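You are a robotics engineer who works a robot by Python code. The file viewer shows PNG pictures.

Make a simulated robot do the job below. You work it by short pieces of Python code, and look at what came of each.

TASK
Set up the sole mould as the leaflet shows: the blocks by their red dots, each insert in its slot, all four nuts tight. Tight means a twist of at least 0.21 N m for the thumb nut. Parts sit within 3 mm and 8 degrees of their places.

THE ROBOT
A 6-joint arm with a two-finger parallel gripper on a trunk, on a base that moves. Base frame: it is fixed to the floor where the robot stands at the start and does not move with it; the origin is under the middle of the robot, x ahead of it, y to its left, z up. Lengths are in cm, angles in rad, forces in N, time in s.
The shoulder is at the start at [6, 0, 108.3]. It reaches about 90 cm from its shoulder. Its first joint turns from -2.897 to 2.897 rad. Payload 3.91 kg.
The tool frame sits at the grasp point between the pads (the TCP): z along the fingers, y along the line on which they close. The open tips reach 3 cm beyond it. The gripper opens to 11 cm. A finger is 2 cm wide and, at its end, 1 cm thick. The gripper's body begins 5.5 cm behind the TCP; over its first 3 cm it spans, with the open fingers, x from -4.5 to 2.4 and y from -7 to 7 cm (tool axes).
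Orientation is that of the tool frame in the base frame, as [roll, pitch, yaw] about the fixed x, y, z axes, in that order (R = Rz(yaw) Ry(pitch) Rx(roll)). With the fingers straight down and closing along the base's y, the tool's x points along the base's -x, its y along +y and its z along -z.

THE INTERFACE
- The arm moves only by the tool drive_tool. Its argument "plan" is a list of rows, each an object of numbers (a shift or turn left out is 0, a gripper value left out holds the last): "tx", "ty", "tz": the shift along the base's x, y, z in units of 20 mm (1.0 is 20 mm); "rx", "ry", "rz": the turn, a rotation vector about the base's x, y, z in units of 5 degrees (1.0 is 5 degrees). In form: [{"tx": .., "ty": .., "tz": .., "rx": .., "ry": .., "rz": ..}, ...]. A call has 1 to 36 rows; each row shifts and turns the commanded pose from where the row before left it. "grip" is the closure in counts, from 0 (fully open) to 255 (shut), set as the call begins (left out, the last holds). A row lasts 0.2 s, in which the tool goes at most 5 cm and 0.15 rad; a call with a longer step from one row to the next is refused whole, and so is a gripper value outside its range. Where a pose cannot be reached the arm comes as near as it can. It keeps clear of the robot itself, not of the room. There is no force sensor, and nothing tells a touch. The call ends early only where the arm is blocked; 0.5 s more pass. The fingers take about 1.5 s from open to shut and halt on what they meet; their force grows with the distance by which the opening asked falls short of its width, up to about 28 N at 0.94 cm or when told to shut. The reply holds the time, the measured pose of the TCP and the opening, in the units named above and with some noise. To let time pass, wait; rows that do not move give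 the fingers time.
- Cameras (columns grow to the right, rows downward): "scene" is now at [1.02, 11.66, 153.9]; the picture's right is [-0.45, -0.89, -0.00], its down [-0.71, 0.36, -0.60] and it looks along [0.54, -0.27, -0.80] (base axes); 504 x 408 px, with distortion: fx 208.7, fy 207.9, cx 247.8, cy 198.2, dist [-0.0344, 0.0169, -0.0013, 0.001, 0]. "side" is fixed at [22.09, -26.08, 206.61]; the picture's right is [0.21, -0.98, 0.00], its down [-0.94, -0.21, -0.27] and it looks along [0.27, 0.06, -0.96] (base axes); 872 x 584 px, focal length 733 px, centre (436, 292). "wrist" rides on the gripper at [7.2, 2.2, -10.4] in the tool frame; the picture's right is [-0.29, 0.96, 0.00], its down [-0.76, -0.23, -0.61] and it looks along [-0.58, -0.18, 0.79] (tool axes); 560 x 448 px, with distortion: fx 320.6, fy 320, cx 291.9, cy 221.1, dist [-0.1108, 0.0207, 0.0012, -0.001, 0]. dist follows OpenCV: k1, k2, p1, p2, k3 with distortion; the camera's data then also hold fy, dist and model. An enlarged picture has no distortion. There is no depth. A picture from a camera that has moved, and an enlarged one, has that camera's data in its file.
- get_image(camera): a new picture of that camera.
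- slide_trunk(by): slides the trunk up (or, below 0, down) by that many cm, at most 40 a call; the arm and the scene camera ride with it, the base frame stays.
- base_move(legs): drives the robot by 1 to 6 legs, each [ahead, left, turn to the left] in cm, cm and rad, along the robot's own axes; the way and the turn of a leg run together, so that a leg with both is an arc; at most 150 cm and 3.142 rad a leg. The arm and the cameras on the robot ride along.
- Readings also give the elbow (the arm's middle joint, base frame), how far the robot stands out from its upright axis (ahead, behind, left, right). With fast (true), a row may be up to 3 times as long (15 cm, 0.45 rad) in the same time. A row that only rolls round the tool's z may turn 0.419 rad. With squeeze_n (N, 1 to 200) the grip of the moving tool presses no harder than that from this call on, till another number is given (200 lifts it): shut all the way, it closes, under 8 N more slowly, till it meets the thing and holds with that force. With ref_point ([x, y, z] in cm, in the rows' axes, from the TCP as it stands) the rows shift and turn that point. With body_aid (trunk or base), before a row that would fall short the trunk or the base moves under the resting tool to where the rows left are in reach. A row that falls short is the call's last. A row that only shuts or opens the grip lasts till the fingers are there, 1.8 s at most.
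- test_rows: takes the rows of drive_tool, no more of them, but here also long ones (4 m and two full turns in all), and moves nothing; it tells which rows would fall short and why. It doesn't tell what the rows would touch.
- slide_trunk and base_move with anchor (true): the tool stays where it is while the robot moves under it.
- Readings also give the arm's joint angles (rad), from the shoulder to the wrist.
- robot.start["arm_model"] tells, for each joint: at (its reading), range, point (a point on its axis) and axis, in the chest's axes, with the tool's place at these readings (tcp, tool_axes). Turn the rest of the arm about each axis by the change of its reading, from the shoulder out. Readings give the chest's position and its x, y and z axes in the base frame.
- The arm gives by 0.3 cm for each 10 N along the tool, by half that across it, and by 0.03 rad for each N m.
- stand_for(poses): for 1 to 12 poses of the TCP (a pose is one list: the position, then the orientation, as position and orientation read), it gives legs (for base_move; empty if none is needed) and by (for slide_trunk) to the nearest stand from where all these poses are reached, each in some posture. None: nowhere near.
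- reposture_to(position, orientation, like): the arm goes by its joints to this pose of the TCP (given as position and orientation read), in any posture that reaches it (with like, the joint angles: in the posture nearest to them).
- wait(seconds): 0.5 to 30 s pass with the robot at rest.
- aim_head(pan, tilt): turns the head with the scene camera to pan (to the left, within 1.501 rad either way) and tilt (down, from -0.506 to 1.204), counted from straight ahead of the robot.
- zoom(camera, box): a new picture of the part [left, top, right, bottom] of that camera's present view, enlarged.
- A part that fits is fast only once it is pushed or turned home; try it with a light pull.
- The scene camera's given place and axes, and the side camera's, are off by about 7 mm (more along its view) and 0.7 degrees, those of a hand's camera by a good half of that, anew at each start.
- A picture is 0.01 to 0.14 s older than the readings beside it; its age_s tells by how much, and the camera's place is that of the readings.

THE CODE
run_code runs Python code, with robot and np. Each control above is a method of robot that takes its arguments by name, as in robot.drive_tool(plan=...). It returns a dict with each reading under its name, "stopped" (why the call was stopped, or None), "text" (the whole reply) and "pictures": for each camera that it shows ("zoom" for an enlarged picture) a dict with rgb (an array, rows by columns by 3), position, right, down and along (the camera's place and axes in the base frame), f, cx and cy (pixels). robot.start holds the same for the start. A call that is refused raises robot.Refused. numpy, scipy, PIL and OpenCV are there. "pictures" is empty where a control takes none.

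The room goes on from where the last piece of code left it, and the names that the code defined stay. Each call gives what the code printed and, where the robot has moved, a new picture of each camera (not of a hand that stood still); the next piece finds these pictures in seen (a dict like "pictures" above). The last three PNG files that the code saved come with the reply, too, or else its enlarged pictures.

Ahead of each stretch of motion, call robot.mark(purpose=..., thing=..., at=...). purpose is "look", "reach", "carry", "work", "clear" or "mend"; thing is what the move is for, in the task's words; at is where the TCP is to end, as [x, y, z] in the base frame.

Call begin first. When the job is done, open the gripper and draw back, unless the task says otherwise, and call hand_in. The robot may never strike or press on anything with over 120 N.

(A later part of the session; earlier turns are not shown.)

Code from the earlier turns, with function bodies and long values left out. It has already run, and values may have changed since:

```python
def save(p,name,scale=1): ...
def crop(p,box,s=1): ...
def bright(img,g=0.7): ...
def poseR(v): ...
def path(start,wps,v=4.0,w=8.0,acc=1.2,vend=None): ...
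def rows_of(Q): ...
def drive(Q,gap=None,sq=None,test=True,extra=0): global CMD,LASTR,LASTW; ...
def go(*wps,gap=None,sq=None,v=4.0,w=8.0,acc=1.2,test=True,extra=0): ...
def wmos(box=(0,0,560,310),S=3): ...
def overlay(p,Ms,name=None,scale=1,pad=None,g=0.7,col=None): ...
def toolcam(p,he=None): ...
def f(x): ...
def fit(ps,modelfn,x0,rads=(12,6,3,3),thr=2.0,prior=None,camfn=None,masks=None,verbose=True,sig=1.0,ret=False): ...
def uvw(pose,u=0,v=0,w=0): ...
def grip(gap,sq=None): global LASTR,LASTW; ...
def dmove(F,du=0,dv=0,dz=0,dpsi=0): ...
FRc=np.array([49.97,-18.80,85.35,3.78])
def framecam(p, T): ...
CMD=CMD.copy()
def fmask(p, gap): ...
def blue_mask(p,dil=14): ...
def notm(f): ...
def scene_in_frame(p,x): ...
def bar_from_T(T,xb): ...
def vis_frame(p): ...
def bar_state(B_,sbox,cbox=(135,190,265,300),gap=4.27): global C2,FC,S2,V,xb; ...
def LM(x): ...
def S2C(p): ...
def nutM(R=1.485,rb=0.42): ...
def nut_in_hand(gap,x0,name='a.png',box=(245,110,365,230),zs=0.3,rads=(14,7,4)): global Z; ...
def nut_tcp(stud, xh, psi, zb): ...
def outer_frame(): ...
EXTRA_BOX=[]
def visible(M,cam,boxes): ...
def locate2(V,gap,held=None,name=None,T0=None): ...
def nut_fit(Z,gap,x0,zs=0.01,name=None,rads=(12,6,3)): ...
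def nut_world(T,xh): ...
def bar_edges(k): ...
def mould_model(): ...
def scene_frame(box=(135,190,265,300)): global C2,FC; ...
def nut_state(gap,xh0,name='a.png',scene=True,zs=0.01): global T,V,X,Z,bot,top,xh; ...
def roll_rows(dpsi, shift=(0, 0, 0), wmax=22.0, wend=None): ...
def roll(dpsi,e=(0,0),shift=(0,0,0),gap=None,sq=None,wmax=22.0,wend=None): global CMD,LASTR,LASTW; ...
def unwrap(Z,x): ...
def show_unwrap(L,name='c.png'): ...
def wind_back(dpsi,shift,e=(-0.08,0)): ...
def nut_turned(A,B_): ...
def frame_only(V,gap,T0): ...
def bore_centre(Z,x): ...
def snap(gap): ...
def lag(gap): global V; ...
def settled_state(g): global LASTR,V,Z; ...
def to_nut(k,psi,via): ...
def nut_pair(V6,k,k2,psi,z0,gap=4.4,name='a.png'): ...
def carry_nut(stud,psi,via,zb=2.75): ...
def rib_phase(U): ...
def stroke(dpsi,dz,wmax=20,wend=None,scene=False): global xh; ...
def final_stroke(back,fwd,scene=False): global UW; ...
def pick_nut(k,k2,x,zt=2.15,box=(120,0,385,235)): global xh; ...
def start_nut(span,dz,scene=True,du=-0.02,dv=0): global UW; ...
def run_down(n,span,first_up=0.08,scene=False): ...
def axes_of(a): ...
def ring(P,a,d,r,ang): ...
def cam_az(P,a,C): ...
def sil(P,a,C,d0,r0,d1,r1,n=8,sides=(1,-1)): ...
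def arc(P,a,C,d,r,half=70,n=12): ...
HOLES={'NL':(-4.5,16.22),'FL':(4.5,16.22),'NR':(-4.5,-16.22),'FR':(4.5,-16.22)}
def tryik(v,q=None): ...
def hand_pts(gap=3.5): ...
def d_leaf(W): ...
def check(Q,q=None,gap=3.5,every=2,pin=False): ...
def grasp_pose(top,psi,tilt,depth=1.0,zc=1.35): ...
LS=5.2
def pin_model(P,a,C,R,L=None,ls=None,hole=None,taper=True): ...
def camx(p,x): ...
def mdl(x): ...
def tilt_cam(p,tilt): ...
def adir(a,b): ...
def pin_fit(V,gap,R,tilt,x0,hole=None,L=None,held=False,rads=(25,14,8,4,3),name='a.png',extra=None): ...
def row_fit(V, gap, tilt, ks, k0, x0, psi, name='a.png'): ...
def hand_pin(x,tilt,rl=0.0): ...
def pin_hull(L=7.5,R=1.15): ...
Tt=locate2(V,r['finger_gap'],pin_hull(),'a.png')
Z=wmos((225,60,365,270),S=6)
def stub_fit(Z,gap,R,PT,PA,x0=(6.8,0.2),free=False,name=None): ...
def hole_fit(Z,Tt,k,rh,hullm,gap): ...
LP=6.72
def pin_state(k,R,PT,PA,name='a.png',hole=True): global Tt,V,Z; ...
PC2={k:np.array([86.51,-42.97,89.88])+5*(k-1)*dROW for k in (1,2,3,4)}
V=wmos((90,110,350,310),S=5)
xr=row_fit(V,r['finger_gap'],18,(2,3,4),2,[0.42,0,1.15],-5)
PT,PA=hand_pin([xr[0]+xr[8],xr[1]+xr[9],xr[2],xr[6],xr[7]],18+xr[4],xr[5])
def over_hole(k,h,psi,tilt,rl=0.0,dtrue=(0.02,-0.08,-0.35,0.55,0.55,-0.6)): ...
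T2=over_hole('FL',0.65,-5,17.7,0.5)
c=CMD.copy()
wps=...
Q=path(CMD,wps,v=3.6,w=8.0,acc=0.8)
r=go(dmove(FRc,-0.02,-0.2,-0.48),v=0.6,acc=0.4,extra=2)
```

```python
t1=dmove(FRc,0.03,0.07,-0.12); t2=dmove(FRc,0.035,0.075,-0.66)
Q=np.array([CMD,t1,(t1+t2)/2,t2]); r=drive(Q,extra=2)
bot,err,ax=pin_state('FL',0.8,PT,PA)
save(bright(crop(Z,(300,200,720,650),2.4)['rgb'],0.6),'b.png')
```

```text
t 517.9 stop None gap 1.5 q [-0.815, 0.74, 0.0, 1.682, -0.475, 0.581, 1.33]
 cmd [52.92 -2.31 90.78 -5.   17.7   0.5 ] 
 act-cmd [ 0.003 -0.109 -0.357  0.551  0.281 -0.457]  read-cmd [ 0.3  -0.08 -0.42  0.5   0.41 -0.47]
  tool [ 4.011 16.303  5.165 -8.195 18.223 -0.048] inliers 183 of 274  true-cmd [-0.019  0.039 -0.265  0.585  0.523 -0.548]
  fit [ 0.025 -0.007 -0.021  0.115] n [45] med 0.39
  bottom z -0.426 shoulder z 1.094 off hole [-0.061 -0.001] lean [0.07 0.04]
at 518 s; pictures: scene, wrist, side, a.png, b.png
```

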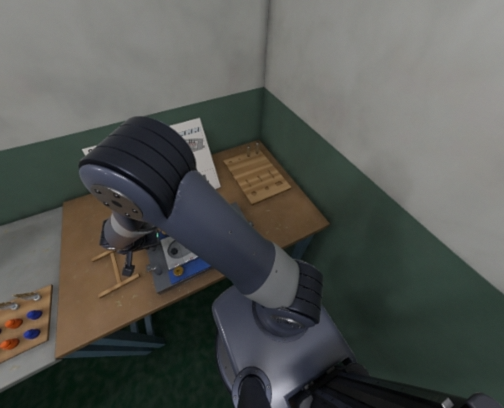

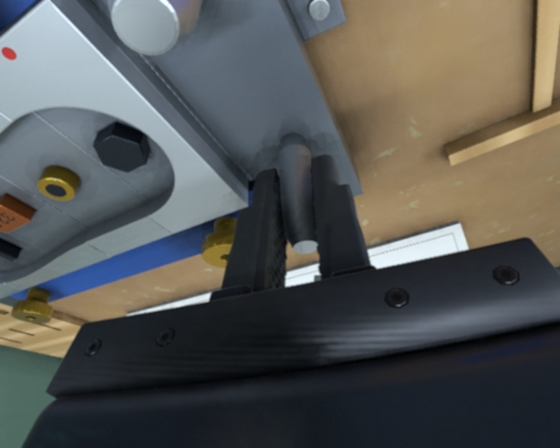

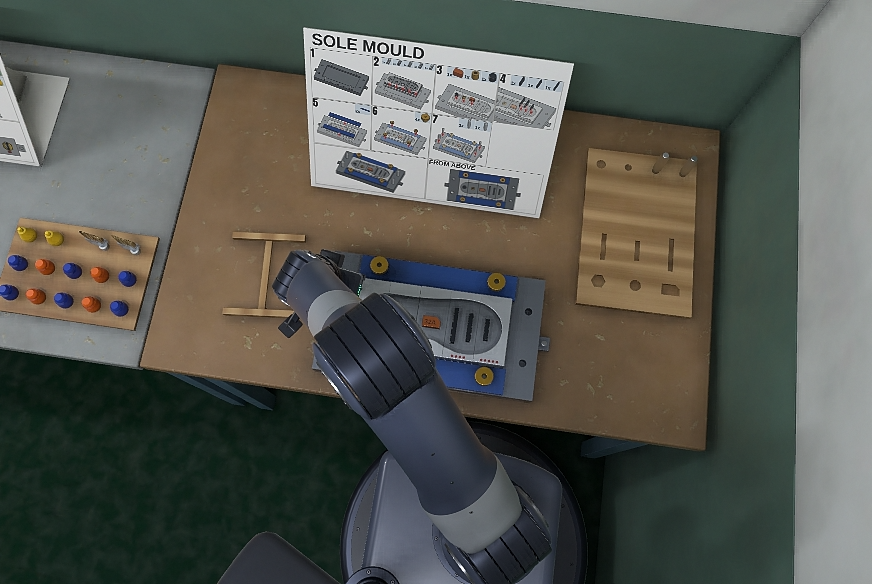

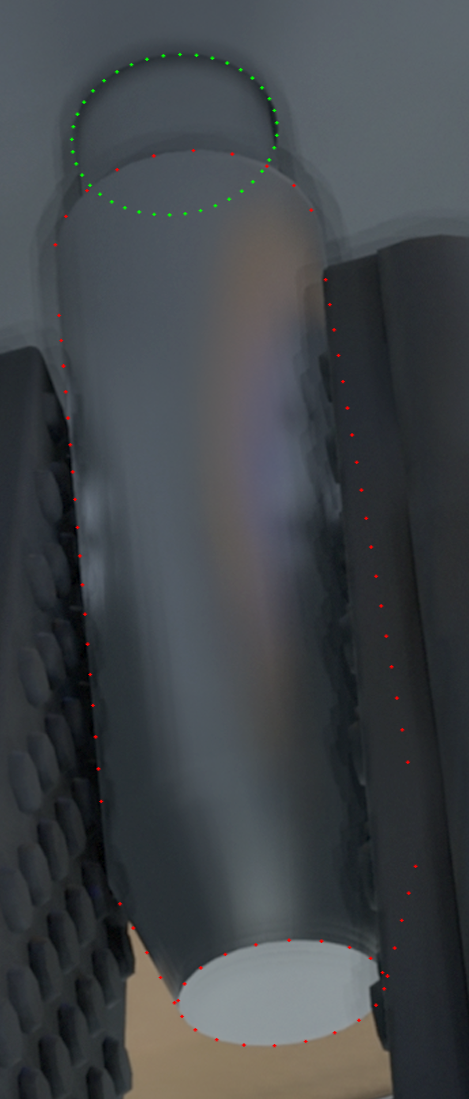

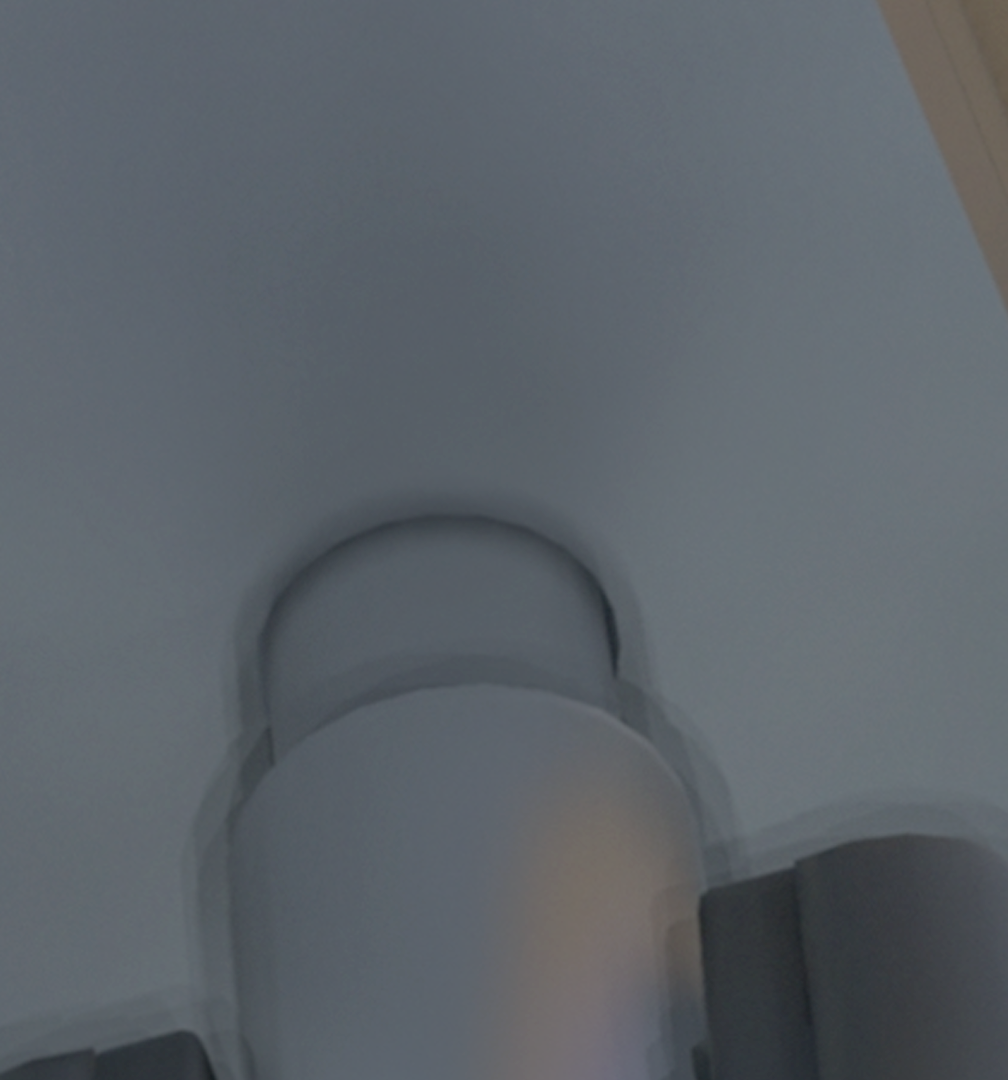

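```python
r=go(dmove(FRc,0.02,0,-1.32),v=0.6,acc=0.3,extra=2)
bot,err,ax=pin_state('FL',0.8,PT,PA)
G3=grasp_pose(PC2[3]+[0,0.02,0.05],-30,20,depth=1.1); c=CMD.copy()
def back(G,d,dz): return G+np.array([-d*np.cos(np.radians(G[3])),-d*np.sin(np.radians(G[3])),dz,0,0,0])
wps=[c+[-0.1,0,2.5,0,0,0],c+[-0.05,-0.1,6.0,0,0,-0.2],[56.5,-11,97.2,-8,18,0],[66,-35,97,-20,19],[77,-47.5,95.6,-29,20],back(G3,2.2,4.7),back(G3,0.5,1.3),G3]
Q=path(CMD,wps,v=3.8,w=8.0,acc=0.8); print(len(Q)); q=check(Q,gap=3,every=3); print(Q[:7,:3].round(2),Q[-7:,:4].round(2))
for k,t in (('NR',20),('FR',20),('NR',24),('FR',24)):
    for psi in(-50,-65,-80): print(k,t,psi,*tryik(np.array([*uvw(FRc,*HOLES[k],4.3),psi,t,0])))
```

```text
t 519.4 stop None gap 1.5 q [-0.815, 0.766, 0.0, 1.682, -0.497, 0.559, 1.356]
 cmd [52.94 -2.3  89.46 -5.   17.7   0.5 ] 
 act-cmd [ 0.05   0.023 -0.094  0.619  0.465 -0.494]  read-cmd [ 0.07 -0.07 -0.18  0.38  0.52 -0.59]
  tool [ 4.008 16.322  4.099 -8.145 18.337 -0.068] inliers 173 of 250  true-cmd [-0.042  0.058 -0.011  0.635  0.637 -0.568]
  fit [ 0.083 -0.024 -0.049 -0.08 ] n [44] med 0.46
  bottom z -1.519 shoulder z 0.001 off hole [ 0.016 -0.012] lean [-0.23  0.1 ]
25
0 [52.9 -2.3 89.5 -5.  17.7  0.5] [-0.82  0.76  0.    1.68 -0.48  0.56  1.35] dq 0.02 e 0.0 leaf 17.6 wall 59.0
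3 [52.8 -2.3 93.  -5.  17.7  0.5] [-0.82  0.68  0.    1.68 -0.42  0.64  1.28] dq 0.05 e 0.0 leaf 19.0 wall 59.0
6 [55.7 -9.2 97.1 -7.3 17.9  0. ] [-0.66  0.54  0.    1.74 -0.38  0.68  1.11] dq 0.08 e 0.0 leaf 18.7 wall 52.0
9 [ 59.7 -19.8  97.2 -11.9  18.3   0. ] [-0.38  0.5   0.    1.82 -0.35  0.59  0.91] dq 0.1 e 0.0 leaf 15.8 wall 41.0
12 [ 63.7 -30.5  97.1 -17.4  18.8   0. ] [-0.1   0.52  0.    1.79 -0.27  0.55  0.67] dq 0.09 e 0.0 leaf 12.7 wall 30.1
15 [ 69.6 -40.2  96.7 -23.8  19.4   0. ] [ 0.13  0.64  0.    1.6  -0.2   0.59  0.49] dq 0.08 e 0.0 leaf 9.1 wall 20.1
18 [ 77.7 -48.   95.5 -29.1  20.    0. ] [ 0.25  0.86  0.    1.24 -0.16  0.71  0.42] dq 0.14 e 0.0 leaf 8.7 wall 12.0
21 [ 85.8 -52.   92.2 -30.   20.    0. ] [ 0.29  1.13  0.    0.81 -0.13  0.87  0.36] dq 0.1 e 0.0 leaf 8.9 wall 7.5
24 [ 86.9 -52.7  88.8 -30.   20.    0. ] [ 0.29  1.22  0.    0.74 -0.13  0.85  0.35] dq 0.01 e 0.0 leaf 8.5 wall 6.7
[[52.94 -2.3  89.46]
 [52.91 -2.3  89.86]
 [52.85 -2.3  91.05]
 [52.84 -2.31 93.04]
 [52.97 -2.59 95.75]
 [54.29 -5.71 96.74]
 [55.75 -9.18 97.14]] [[ 77.69 -47.95  95.49 -29.14]
 [ 81.   -49.71  94.92 -29.65]
 [ 84.13 -51.14  94.05 -29.96]
 [ 85.82 -52.04  92.17 -30.  ]
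 [ 86.44 -52.4   90.31 -30.  ]
 [ 86.82 -52.62  89.21 -30.  ]
 [ 86.94 -52.68  88.83 -30.  ]]
NR 20 -50 [-0.14  0.5   0.    2.31 -1.11  0.34  2.13] 0.0
NR 20 -65 [-0.16  0.52  0.    2.26 -0.9   0.44  2.19] 0.0
NR 20 -80 [-0.17  0.54  0.    2.2  -0.73  0.54  2.28] 0.0
FR 20 -50 [-0.1   0.61  0.    2.03 -0.78  0.43  1.74] 0.0
FR 20 -65 [-0.12  0.63  0.    1.98 -0.69  0.55  1.91] 0.0
FR 20 -80 [-0.13  0.66  0.    1.92 -0.59  0.66  2.07] 0.0
NR 24 -50 [-0.19  0.52  0.    2.33 -1.32  0.39  2.38] 0.0
NR 24 -65 [-0.22  0.54  0.    2.27 -1.03  0.49  2.37] 0.0
NR 24 -80 [-0.22  0.56  0.    2.2  -0.82  0.59  2.41] 0.0
FR 24 -50 [-0.14  0.62  0.    2.05 -0.98  0.44  1.96] 0.0
FR 24 -65 [-0.16  0.65  0.    1.99 -0.82  0.57  2.07] 0.0
FR 24 -80 [-0.17  0.68  0.    1.92 -0.69  0.69  2.19] 0.0
at 519 s; pictures: scene, wrist, side, a.png
```

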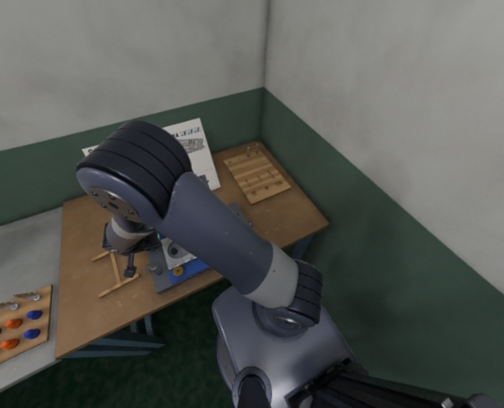

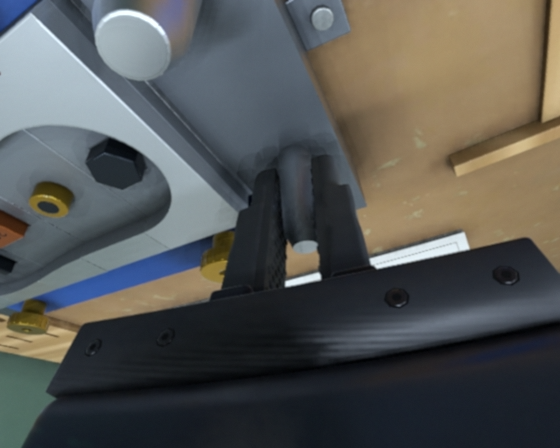

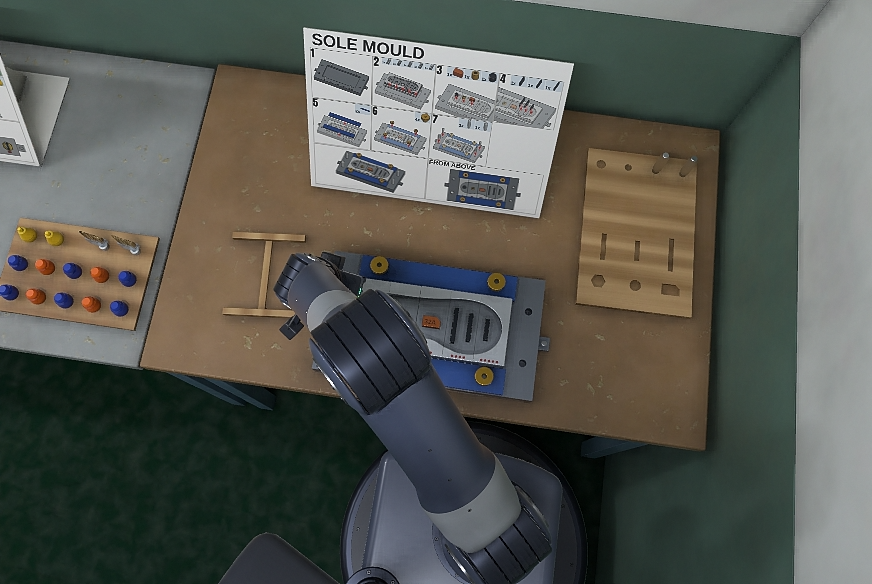

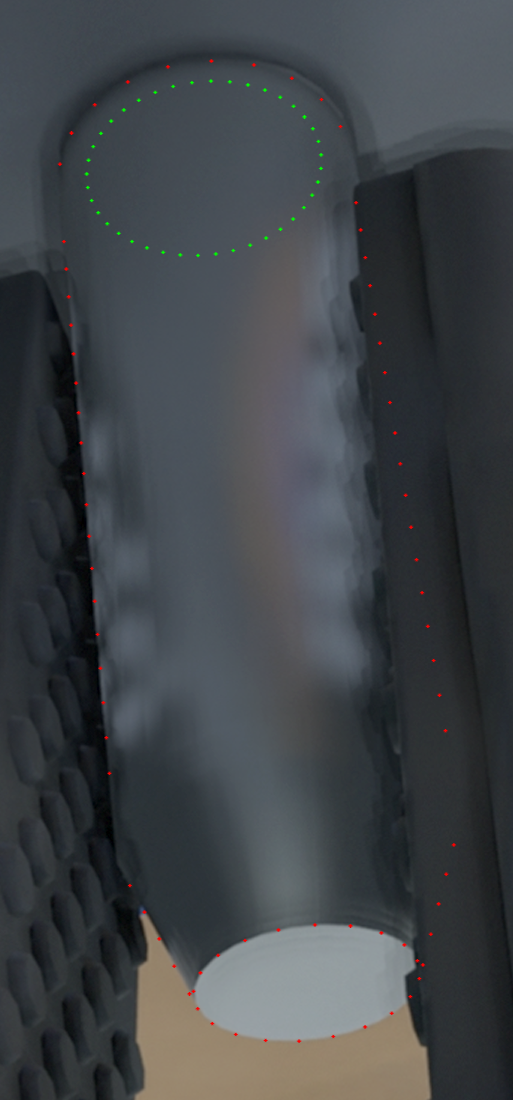

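```python
robot.mark(purpose='clear',thing='thin pin in the far-left hole',at=[52.9,-2.4,95.5])
grip(3.0)
EXTRA_BOX.append(((3.7,15.42,0),(5.3,17.02,5.2)))
robot.mark(purpose='reach',thing='thin pin for the near-right hole',at=G3[:3].round(1).tolist())
r=drive(Q,extra=2)
V=wmos((130,110,350,300),S=5)
xr=row_fit(V,r['finger_gap'],20,(3,4),3,[0.46,0,1.1],-30)
```

```text
t 520.0 stop None gap 3.05 q [-0.815, 0.773, 0.0, 1.682, -0.503, 0.553, 1.361]
 cmd [52.94 -2.3  89.46 -5.   17.7   0.5 ] 
 act-cmd [-0.007 -0.097 -0.464  0.58   0.379 -0.627]  read-cmd [ 0.11 -0.16 -0.44  0.73  0.52 -0.65]
t 525.9 stop None gap 3.05 q [0.295, 1.225, 0.0, 0.744, -0.129, 0.831, 0.346]
 cmd [ 86.94 -52.68  88.83 -30.    20.     0.  ] 
 act-cmd [ 0.023 -0.007 -0.457  0.584  0.334 -0.011]  read-cmd [ 0.22 -0.12 -0.51  0.63  0.45 -0.03]
  fit [ 0.412  0.021  1.103 33.803  0.014 -0.329  0.244  0.165  0.038  0.01 ] n [99] med 0.48
at 526 s; pictures: scene, wrist, side, a.png
```

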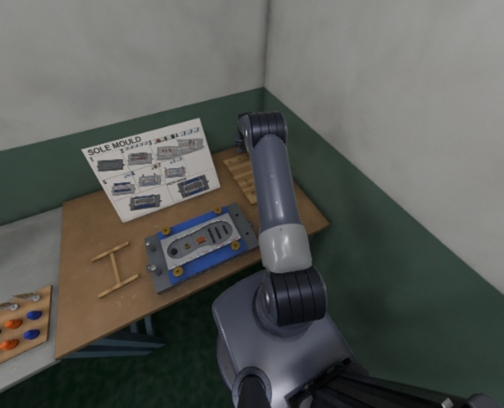

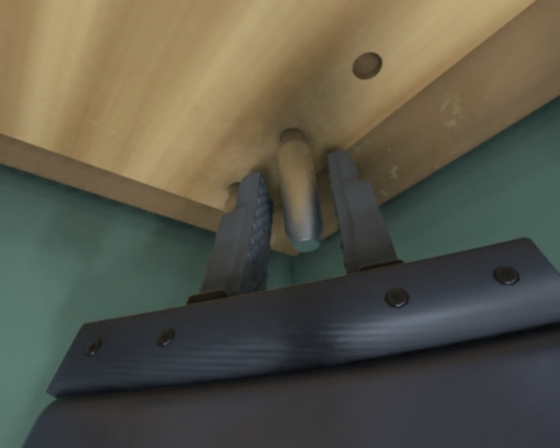

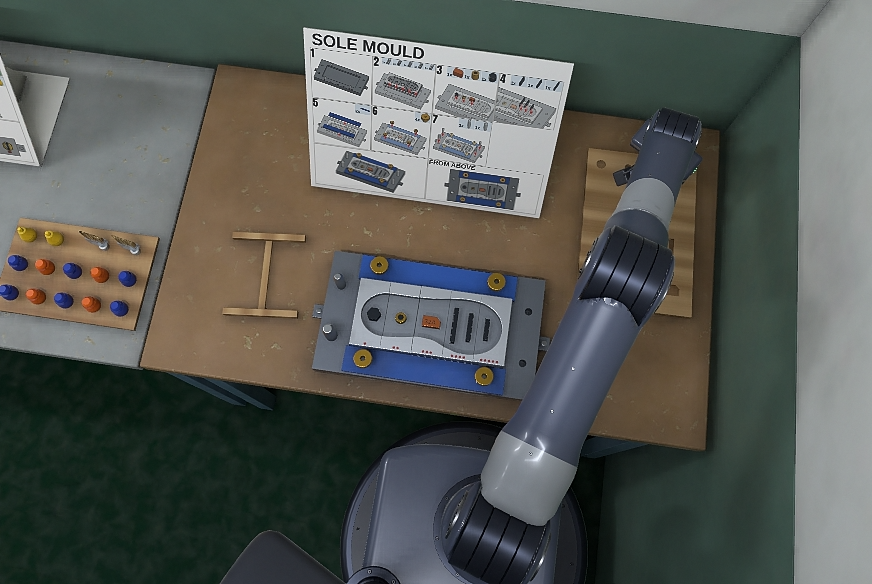

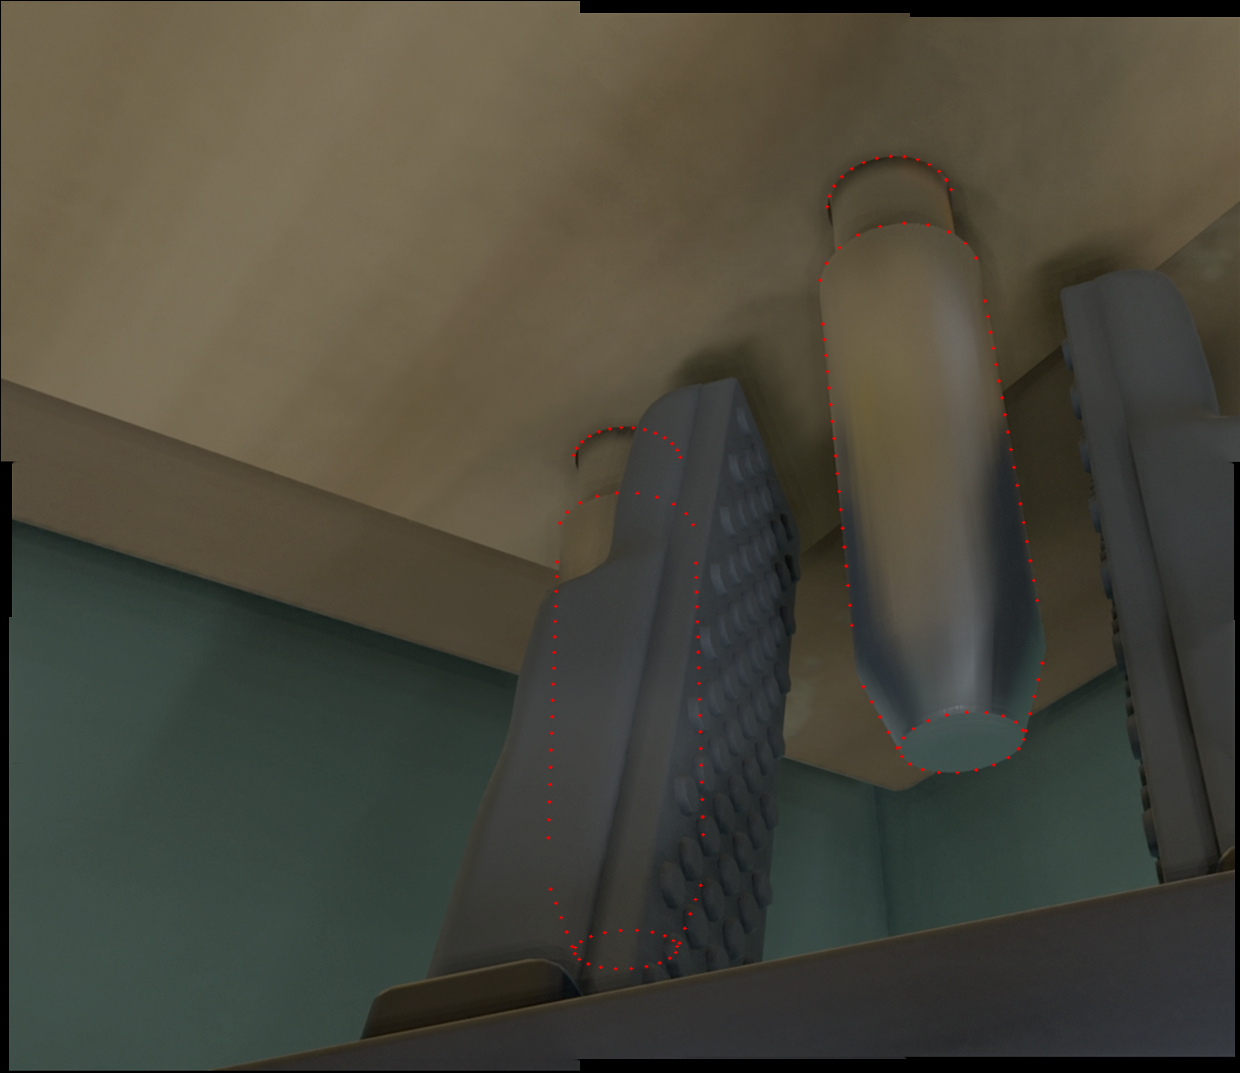

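```python
r=grip(0,sq=200)
V=wmos((130,110,350,300),S=5)
xr=row_fit(V,r['finger_gap'],20,(3,4),3,[0.44,0,1.1],-30)
PT,PA=hand_pin([xr[0]+xr[8],xr[1]+xr[9],xr[2],xr[6],xr[7]],20+xr[4],xr[5]); print(PT,PA,np.degrees(np.arctan2(-PA[0],-PA[2])))
T3=over_hole('NR',0.65,-70,19.8,0.0,dtrue=(-0.03,-0.03,-0.28,0.5,0.3,0.1)); print(T3)
c=CMD.copy()
wps=[c+[0,0,1.6,0,0,0],back(c,1.0,4.3),[75,-47.5,95.5,-38,20],[56,-38.5,96,-62,20],T3+[0.6,-0.1,2.0,0,0,0],T3]
Q=path(CMD,wps,v=3.6,w=8.0,acc=0.8); print(len(Q)); q=check(Q,pin=True,gap=2,every=2); print(Q[-7:,:4].round(2)); print(robot.test_rows(plan=rows_of(Q))['text'])
```

```text
t 526.7 stop None gap 1.54 q [0.293, 1.225, 0.0, 0.744, -0.131, 0.833, 0.347]
 cmd [ 86.94 -52.68  88.83 -30.    20.     0.  ] 
 act-cmd [ 0.039  0.085 -0.381  0.706  0.39  -0.152]  read-cmd [ 0.36 -0.04 -0.45  0.63  0.28 -0.15]
  fit [ 0.51  -0.041  1.055 33.983  0.294 -0.305  0.314  0.382  0.043  0.029] n [71] med 0.22
[-0.88458103 -0.01682052 -0.7976013 ] [-0.35196263  0.00168897 -0.93601253] 20.607435931597024
[ 46.42037859 -34.7773375   91.94674754 -70.          19.8          0.        ]
20
0 [ 86.9 -52.7  88.8 -30.   20.    0. ] [ 0.29  1.22  0.    0.74 -0.13  0.85  0.35] dq 0.02 e 0.0 leaf 8.5 wall 6.7
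2 [ 86.9 -52.7  90.3 -30.   20.    0. ] [ 0.29  1.2   0.    0.74 -0.13  0.87  0.35] dq 0.02 e 0.0 leaf 8.7 wall 6.7
4 [ 84.9 -51.6  93.8 -30.4  20.    0. ] [ 0.28  1.08  0.    0.86 -0.13  0.87  0.37] dq 0.1 e 0.0 leaf 9.4 wall 7.9
6 [ 78.7 -49.1  95.2 -34.9  20.    0. ] [ 0.26  0.9   0.    1.18 -0.2   0.75  0.53] dq 0.15 e 0.0 leaf 8.7 wall 11.0
8 [ 72.4 -46.3  95.6 -40.7  20.    0. ] [ 0.21  0.75  0.    1.45 -0.3   0.67  0.76] dq 0.13 e 0.0 leaf 10.3 wall 14.5
10 [ 66.1 -43.3  95.8 -48.9  20.    0. ] [ 0.14  0.62  0.    1.67 -0.41  0.63  1.07] dq 0.16 e 0.0 leaf 13.2 wall 18.5
12 [ 59.8 -40.2  96.  -57.5  20.    0. ] [ 0.06  0.51  0.    1.86 -0.5   0.64  1.39] dq 0.16 e 0.0 leaf 17.2 wall 22.6
14 [ 53.4 -37.4  95.8 -64.6  20.    0. ] [-0.05  0.41  0.    2.03 -0.56  0.65  1.67] dq 0.13 e 0.0 leaf 21.8 wall 26.5
16 [ 48.  -35.2  94.6 -69.5  19.8   0. ] [-0.16  0.37  0.    2.18 -0.6   0.63  1.92] dq 0.11 e 0.0 leaf 25.8 wall 29.5
18 [ 46.5 -34.8  92.3 -70.   19.8   0. ] [-0.19  0.42  0.    2.23 -0.69  0.56  2.07] dq 0.06 e 0.0 leaf 26.1 wall 30.1
19 [ 46.4 -34.8  91.9 -70.   19.8   0. ] [-0.19  0.44  0.    2.23 -0.71  0.54  2.09] dq 0.02 e 0.0 leaf 25.9 wall 30.1
[[ 56.62 -38.77  96.   -61.35]
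 [ 53.42 -37.39  95.85 -64.58]
 [ 50.38 -36.12  95.34 -67.48]
 [ 48.03 -35.2   94.61 -69.46]
 [ 46.73 -34.83  93.41 -70.  ]
 [ 46.45 -34.78  92.32 -70.  ]
 [ 46.42 -34.78  91.95 -70.  ]]
every row is in reach
at 527 s; pictures: scene, wrist, side, a.png
```

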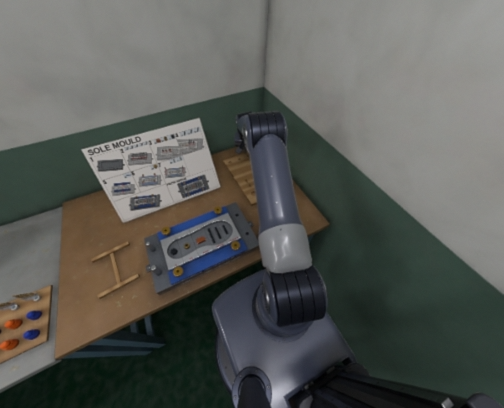

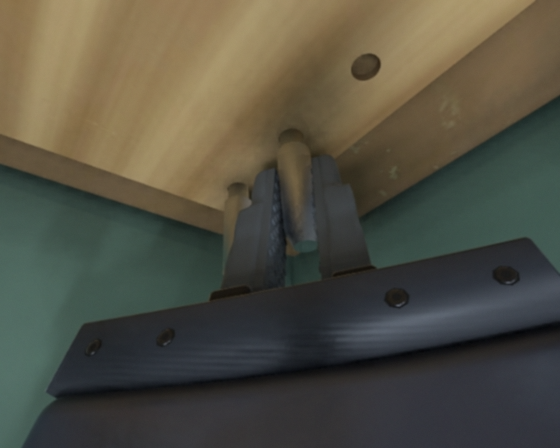

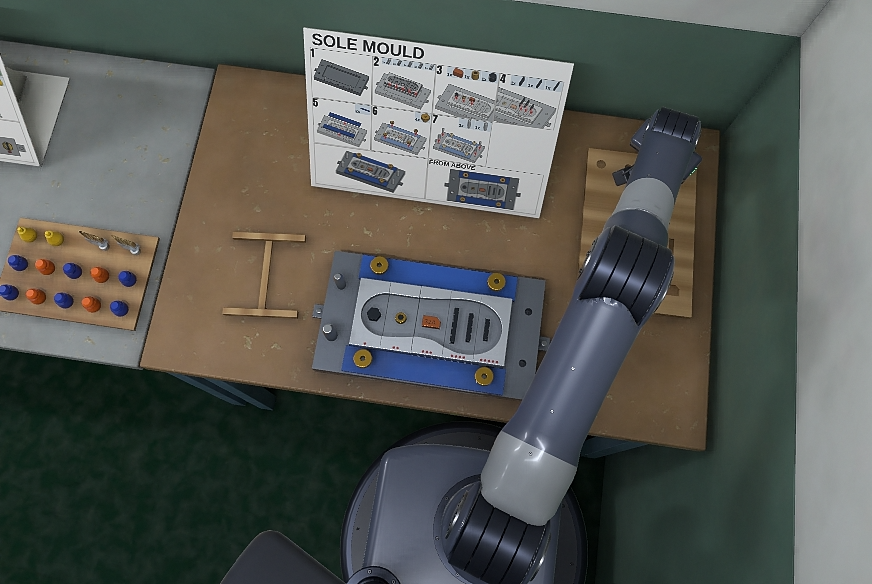

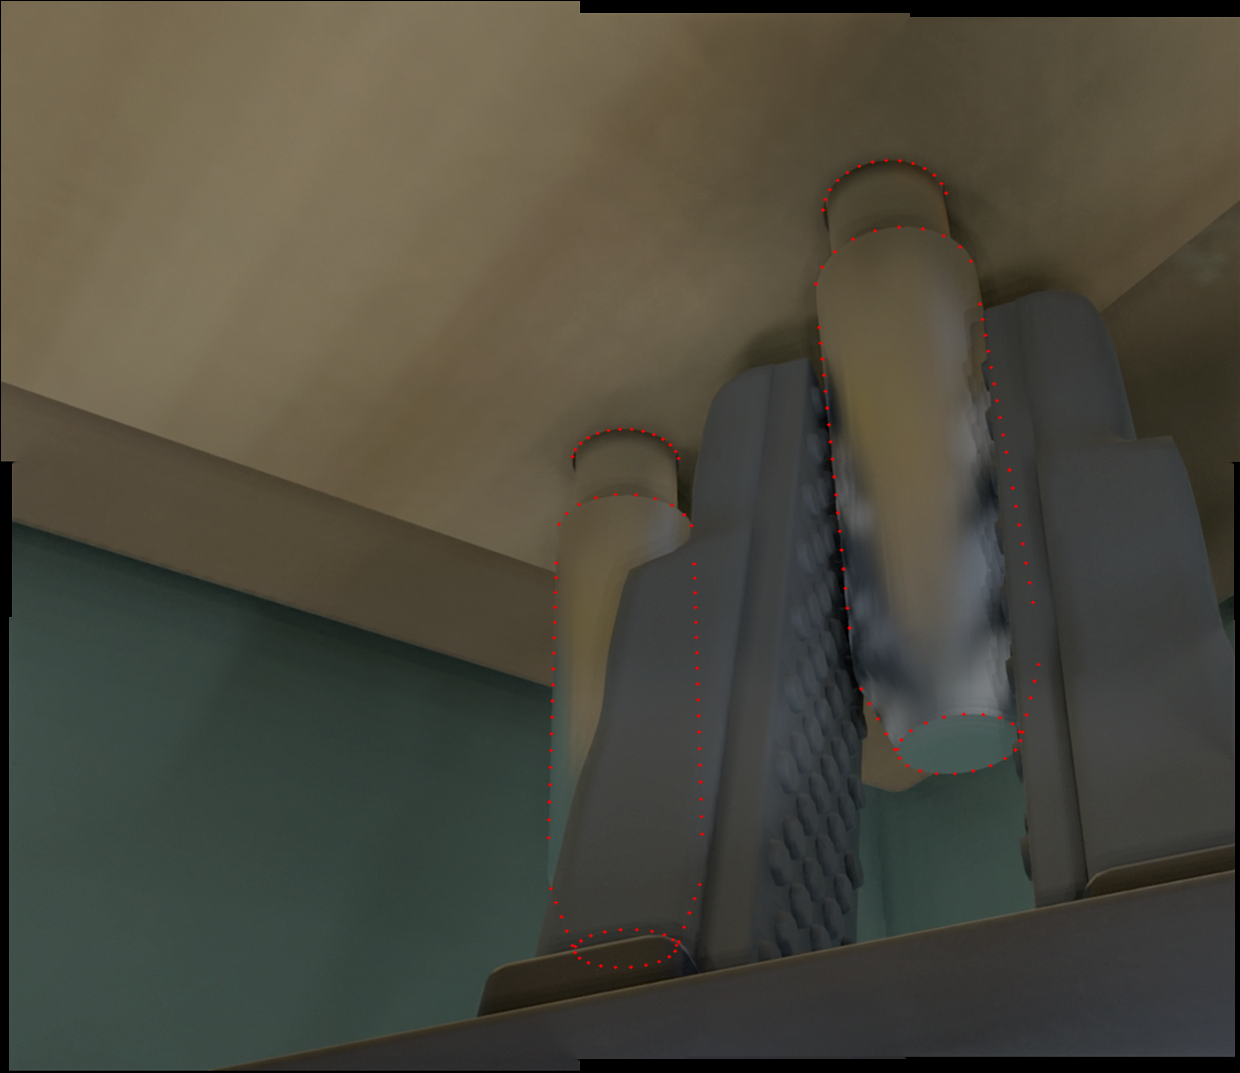

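```python
robot.mark(purpose='carry',thing='thin pin for the near-right hole',at=(T3[:3]-[0,0,2.2]).round(1).tolist())
r=drive(Q,extra=2)
bot,err,ax=pin_state('NR',0.8,PT,PA)
save(bright(crop(Z,(300,200,720,650),2.4)['rgb'],0.6),'b.png')
overlay(framecam(V,Tt),[mould_model()],'c.png',0.8)
def free_fit(Z,gap,R,PT,PA):
    tc=toolcam(Z); C=tc['position']; ex=np.cross([0,1,0],PA); ex/=np.linalg.norm(ex)
    def pose(x):
        a=PA+np.radians(x[3])*ex; a/=np.linalg.norm(a); return PT+x[0]*ex+x[1]*np.array([0,1,0])+x[2]*PA+2.5*(a-PA),a
    def m(x):
        P,a=pose(x); return np.vstack([pin_model(P,a,C,R),arc(P,a,C,LP,R-0.21,65,22),sil(P,a,C,LS+0.5,R-0.2,LP-0.15,R-0.2,5)])
    x=fit(tc,m,np.zeros(4),rads=(8,4,3),thr=0.4,masks=[fmask(Z,gap)],prior=lambda x:x/np.array([0.5,0.5,0.5,1.0]))
    return pose(x)
print(free_fit(Z,r['finger_gap'],0.8,PT,PA))
```

```text
t 531.6 stop None gap 1.54 q [-0.18, 0.459, 0.0, 2.229, -0.728, 0.532, 2.1]
 cmd [ 46.42 -34.78  91.95 -70.    19.8    0.  ] 
 act-cmd [ 0.137  0.056 -0.549  0.345 -0.042 -0.229]  read-cmd [ 0.26 -0.23 -0.5   0.35  0.14 -0.26]
  tool [ -4.625 -15.711   6.293 -73.27   20.207  -0.517] inliers 182 of 213  true-cmd [-0.029 -0.002 -0.304  0.51   0.407 -0.517]
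  fit [-0.026  0.01   0.013 -0.222  6.721  0.21 ] n [77] med 0.36
  fit [ -4.497 -16.22    0.65 ] n [37] med 0.16
  bottom z 0.641 shoulder z 2.161 off hole [-0.049  0.012] lean [ 0.61 -0.  ]
  fit [-0.038  0.012  0.021 -0.288] n [77] med 0.38
(array([-0.84507309, -0.00430433, -0.83534361]), array([-0.34725269,  0.00168894, -0.93777008]))
at 532 s; pictures: scene, wrist, side, a.png, b.png, c.png
```

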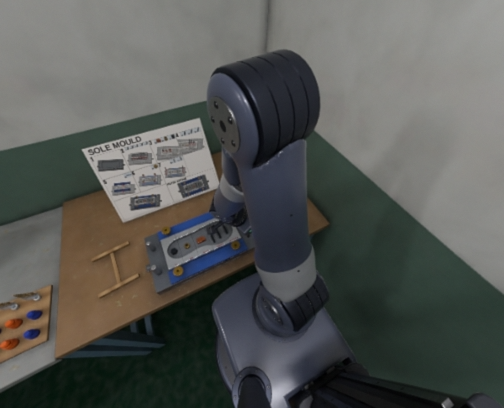

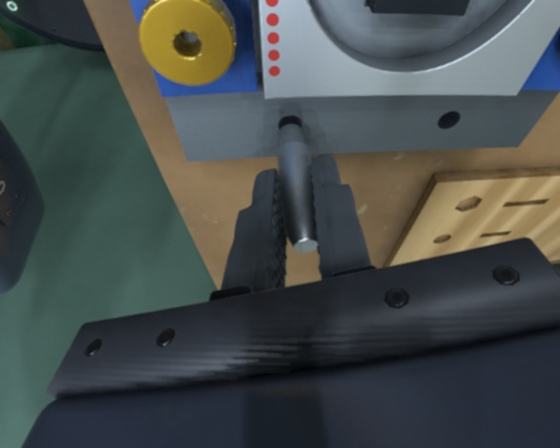

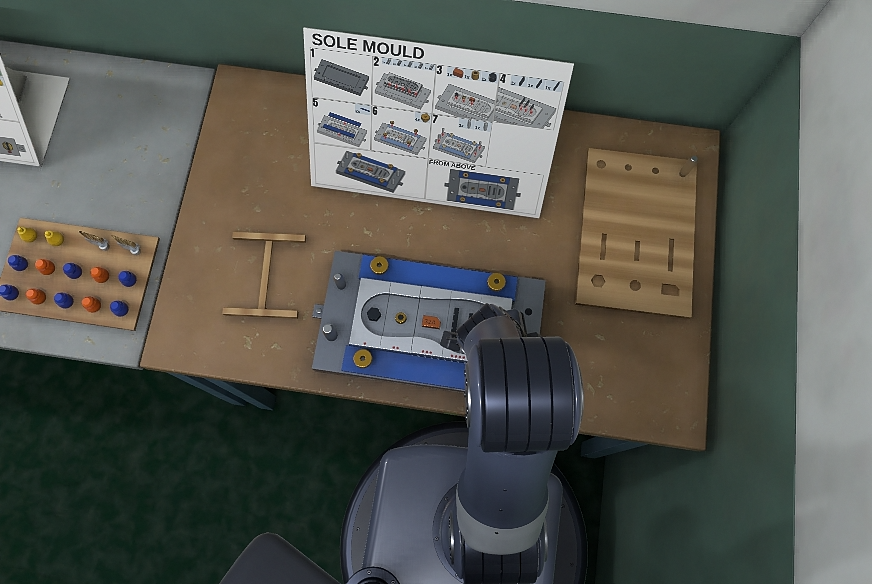

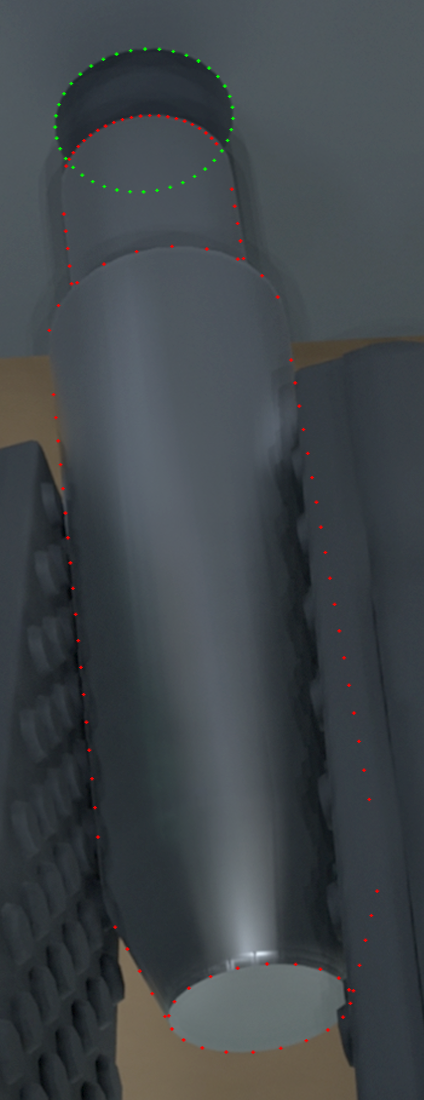

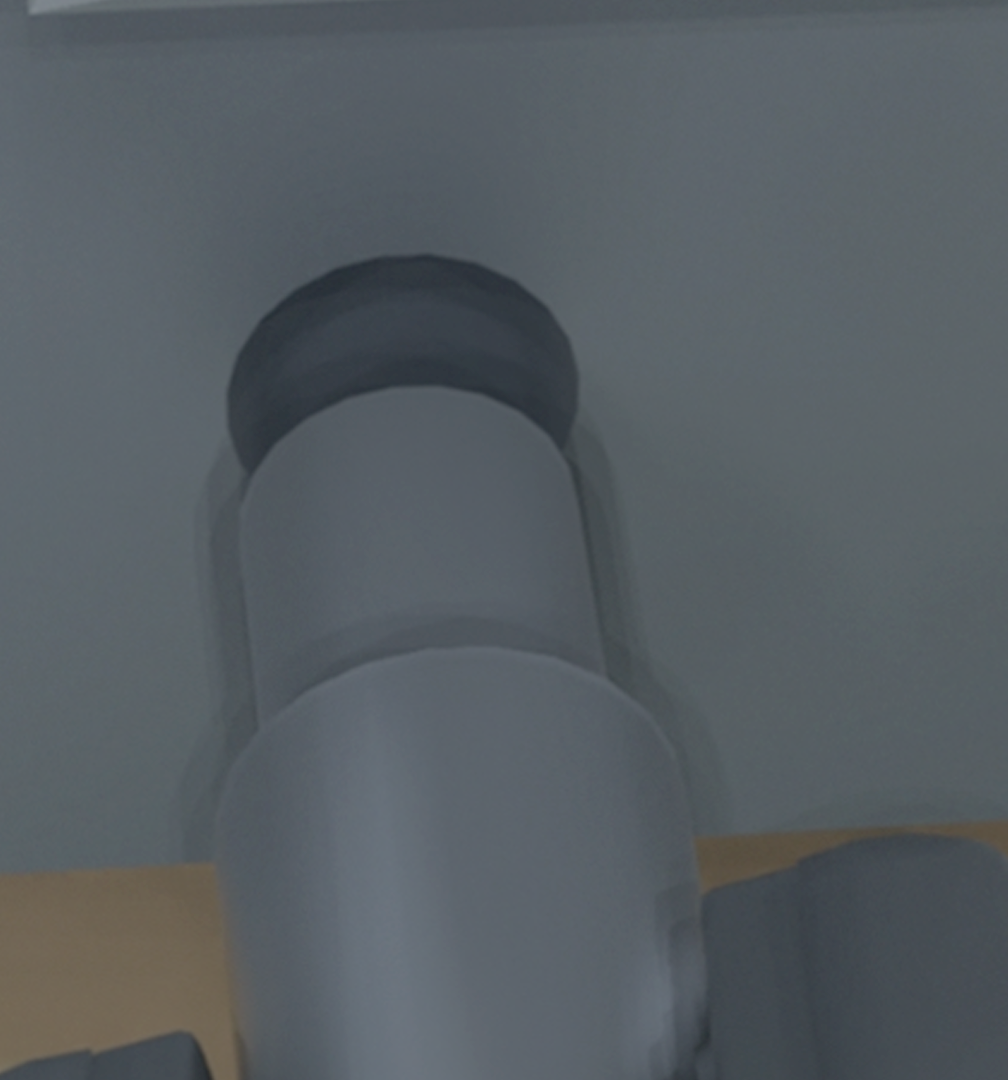

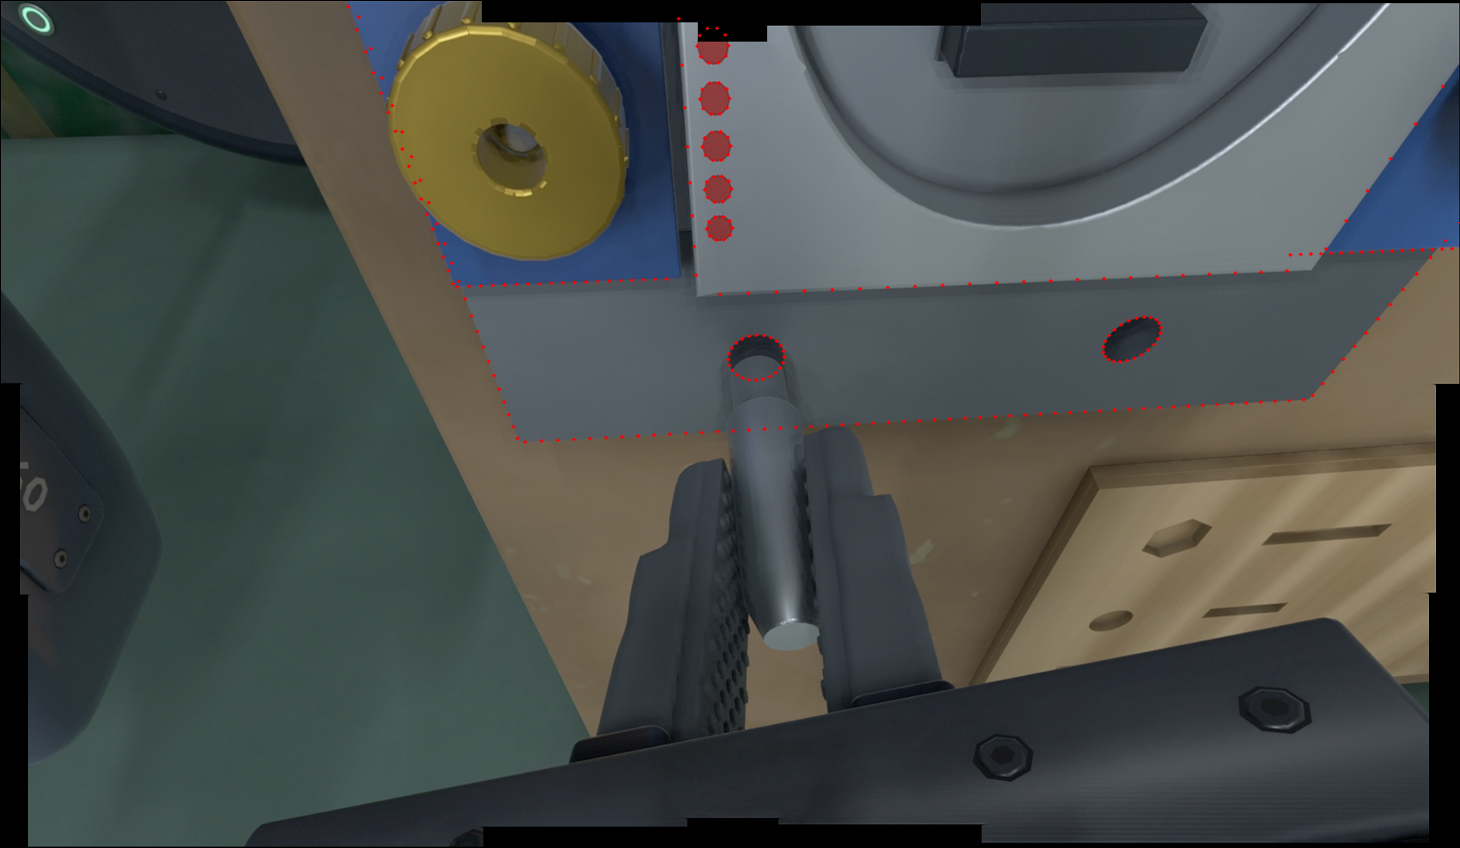

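```python
PT,PA=free_fit(Z,r['finger_gap'],0.8,PT,PA)
t1=dmove(FRc,0.0,-0.02,-0.3)+np.array([0,0,0,0,0,0.5]); t2=dmove(FRc,0.0,-0.025,-0.95)+np.array([0,0,0,0,0,0.5])
Q=np.array([CMD,t1,(t1+t2)/2,t2]); r=drive(Q,extra=2)
bot,err,ax=pin_state('NR',0.8,PT,PA)
save(bright(crop(Z,(300,200,720,650),2.4)['rgb'],0.6),'b.png')
```

```text
fit [-0.038  0.012  0.021 -0.288] n [77] med 0.38
t 532.7 stop None gap 1.54 q [-0.185, 0.492, 0.0, 2.241, -0.799, 0.497, 2.185]
 cmd [ 46.42 -34.8   91.   -70.    19.8    0.5 ] 
 act-cmd [-0.048  0.024 -0.513  0.274  0.363 -0.263]  read-cmd [ 0.15 -0.11 -0.35  0.29  0.43 -0.24]
  tool [ -4.688 -15.728   5.255 -73.408  20.508  -0.047] inliers 151 of 198  true-cmd [-0.093  0.006 -0.392  0.372  0.708 -0.547]
  fit [ 0.021 -0.008 -0.014  0.1  ] n [45] med 0.36
  bottom z -0.4 shoulder z 1.12 off hole [-0.065 -0.029] lean [0.11 0.13]
at 533 s; pictures: scene, wrist, side, a.png, b.png
```

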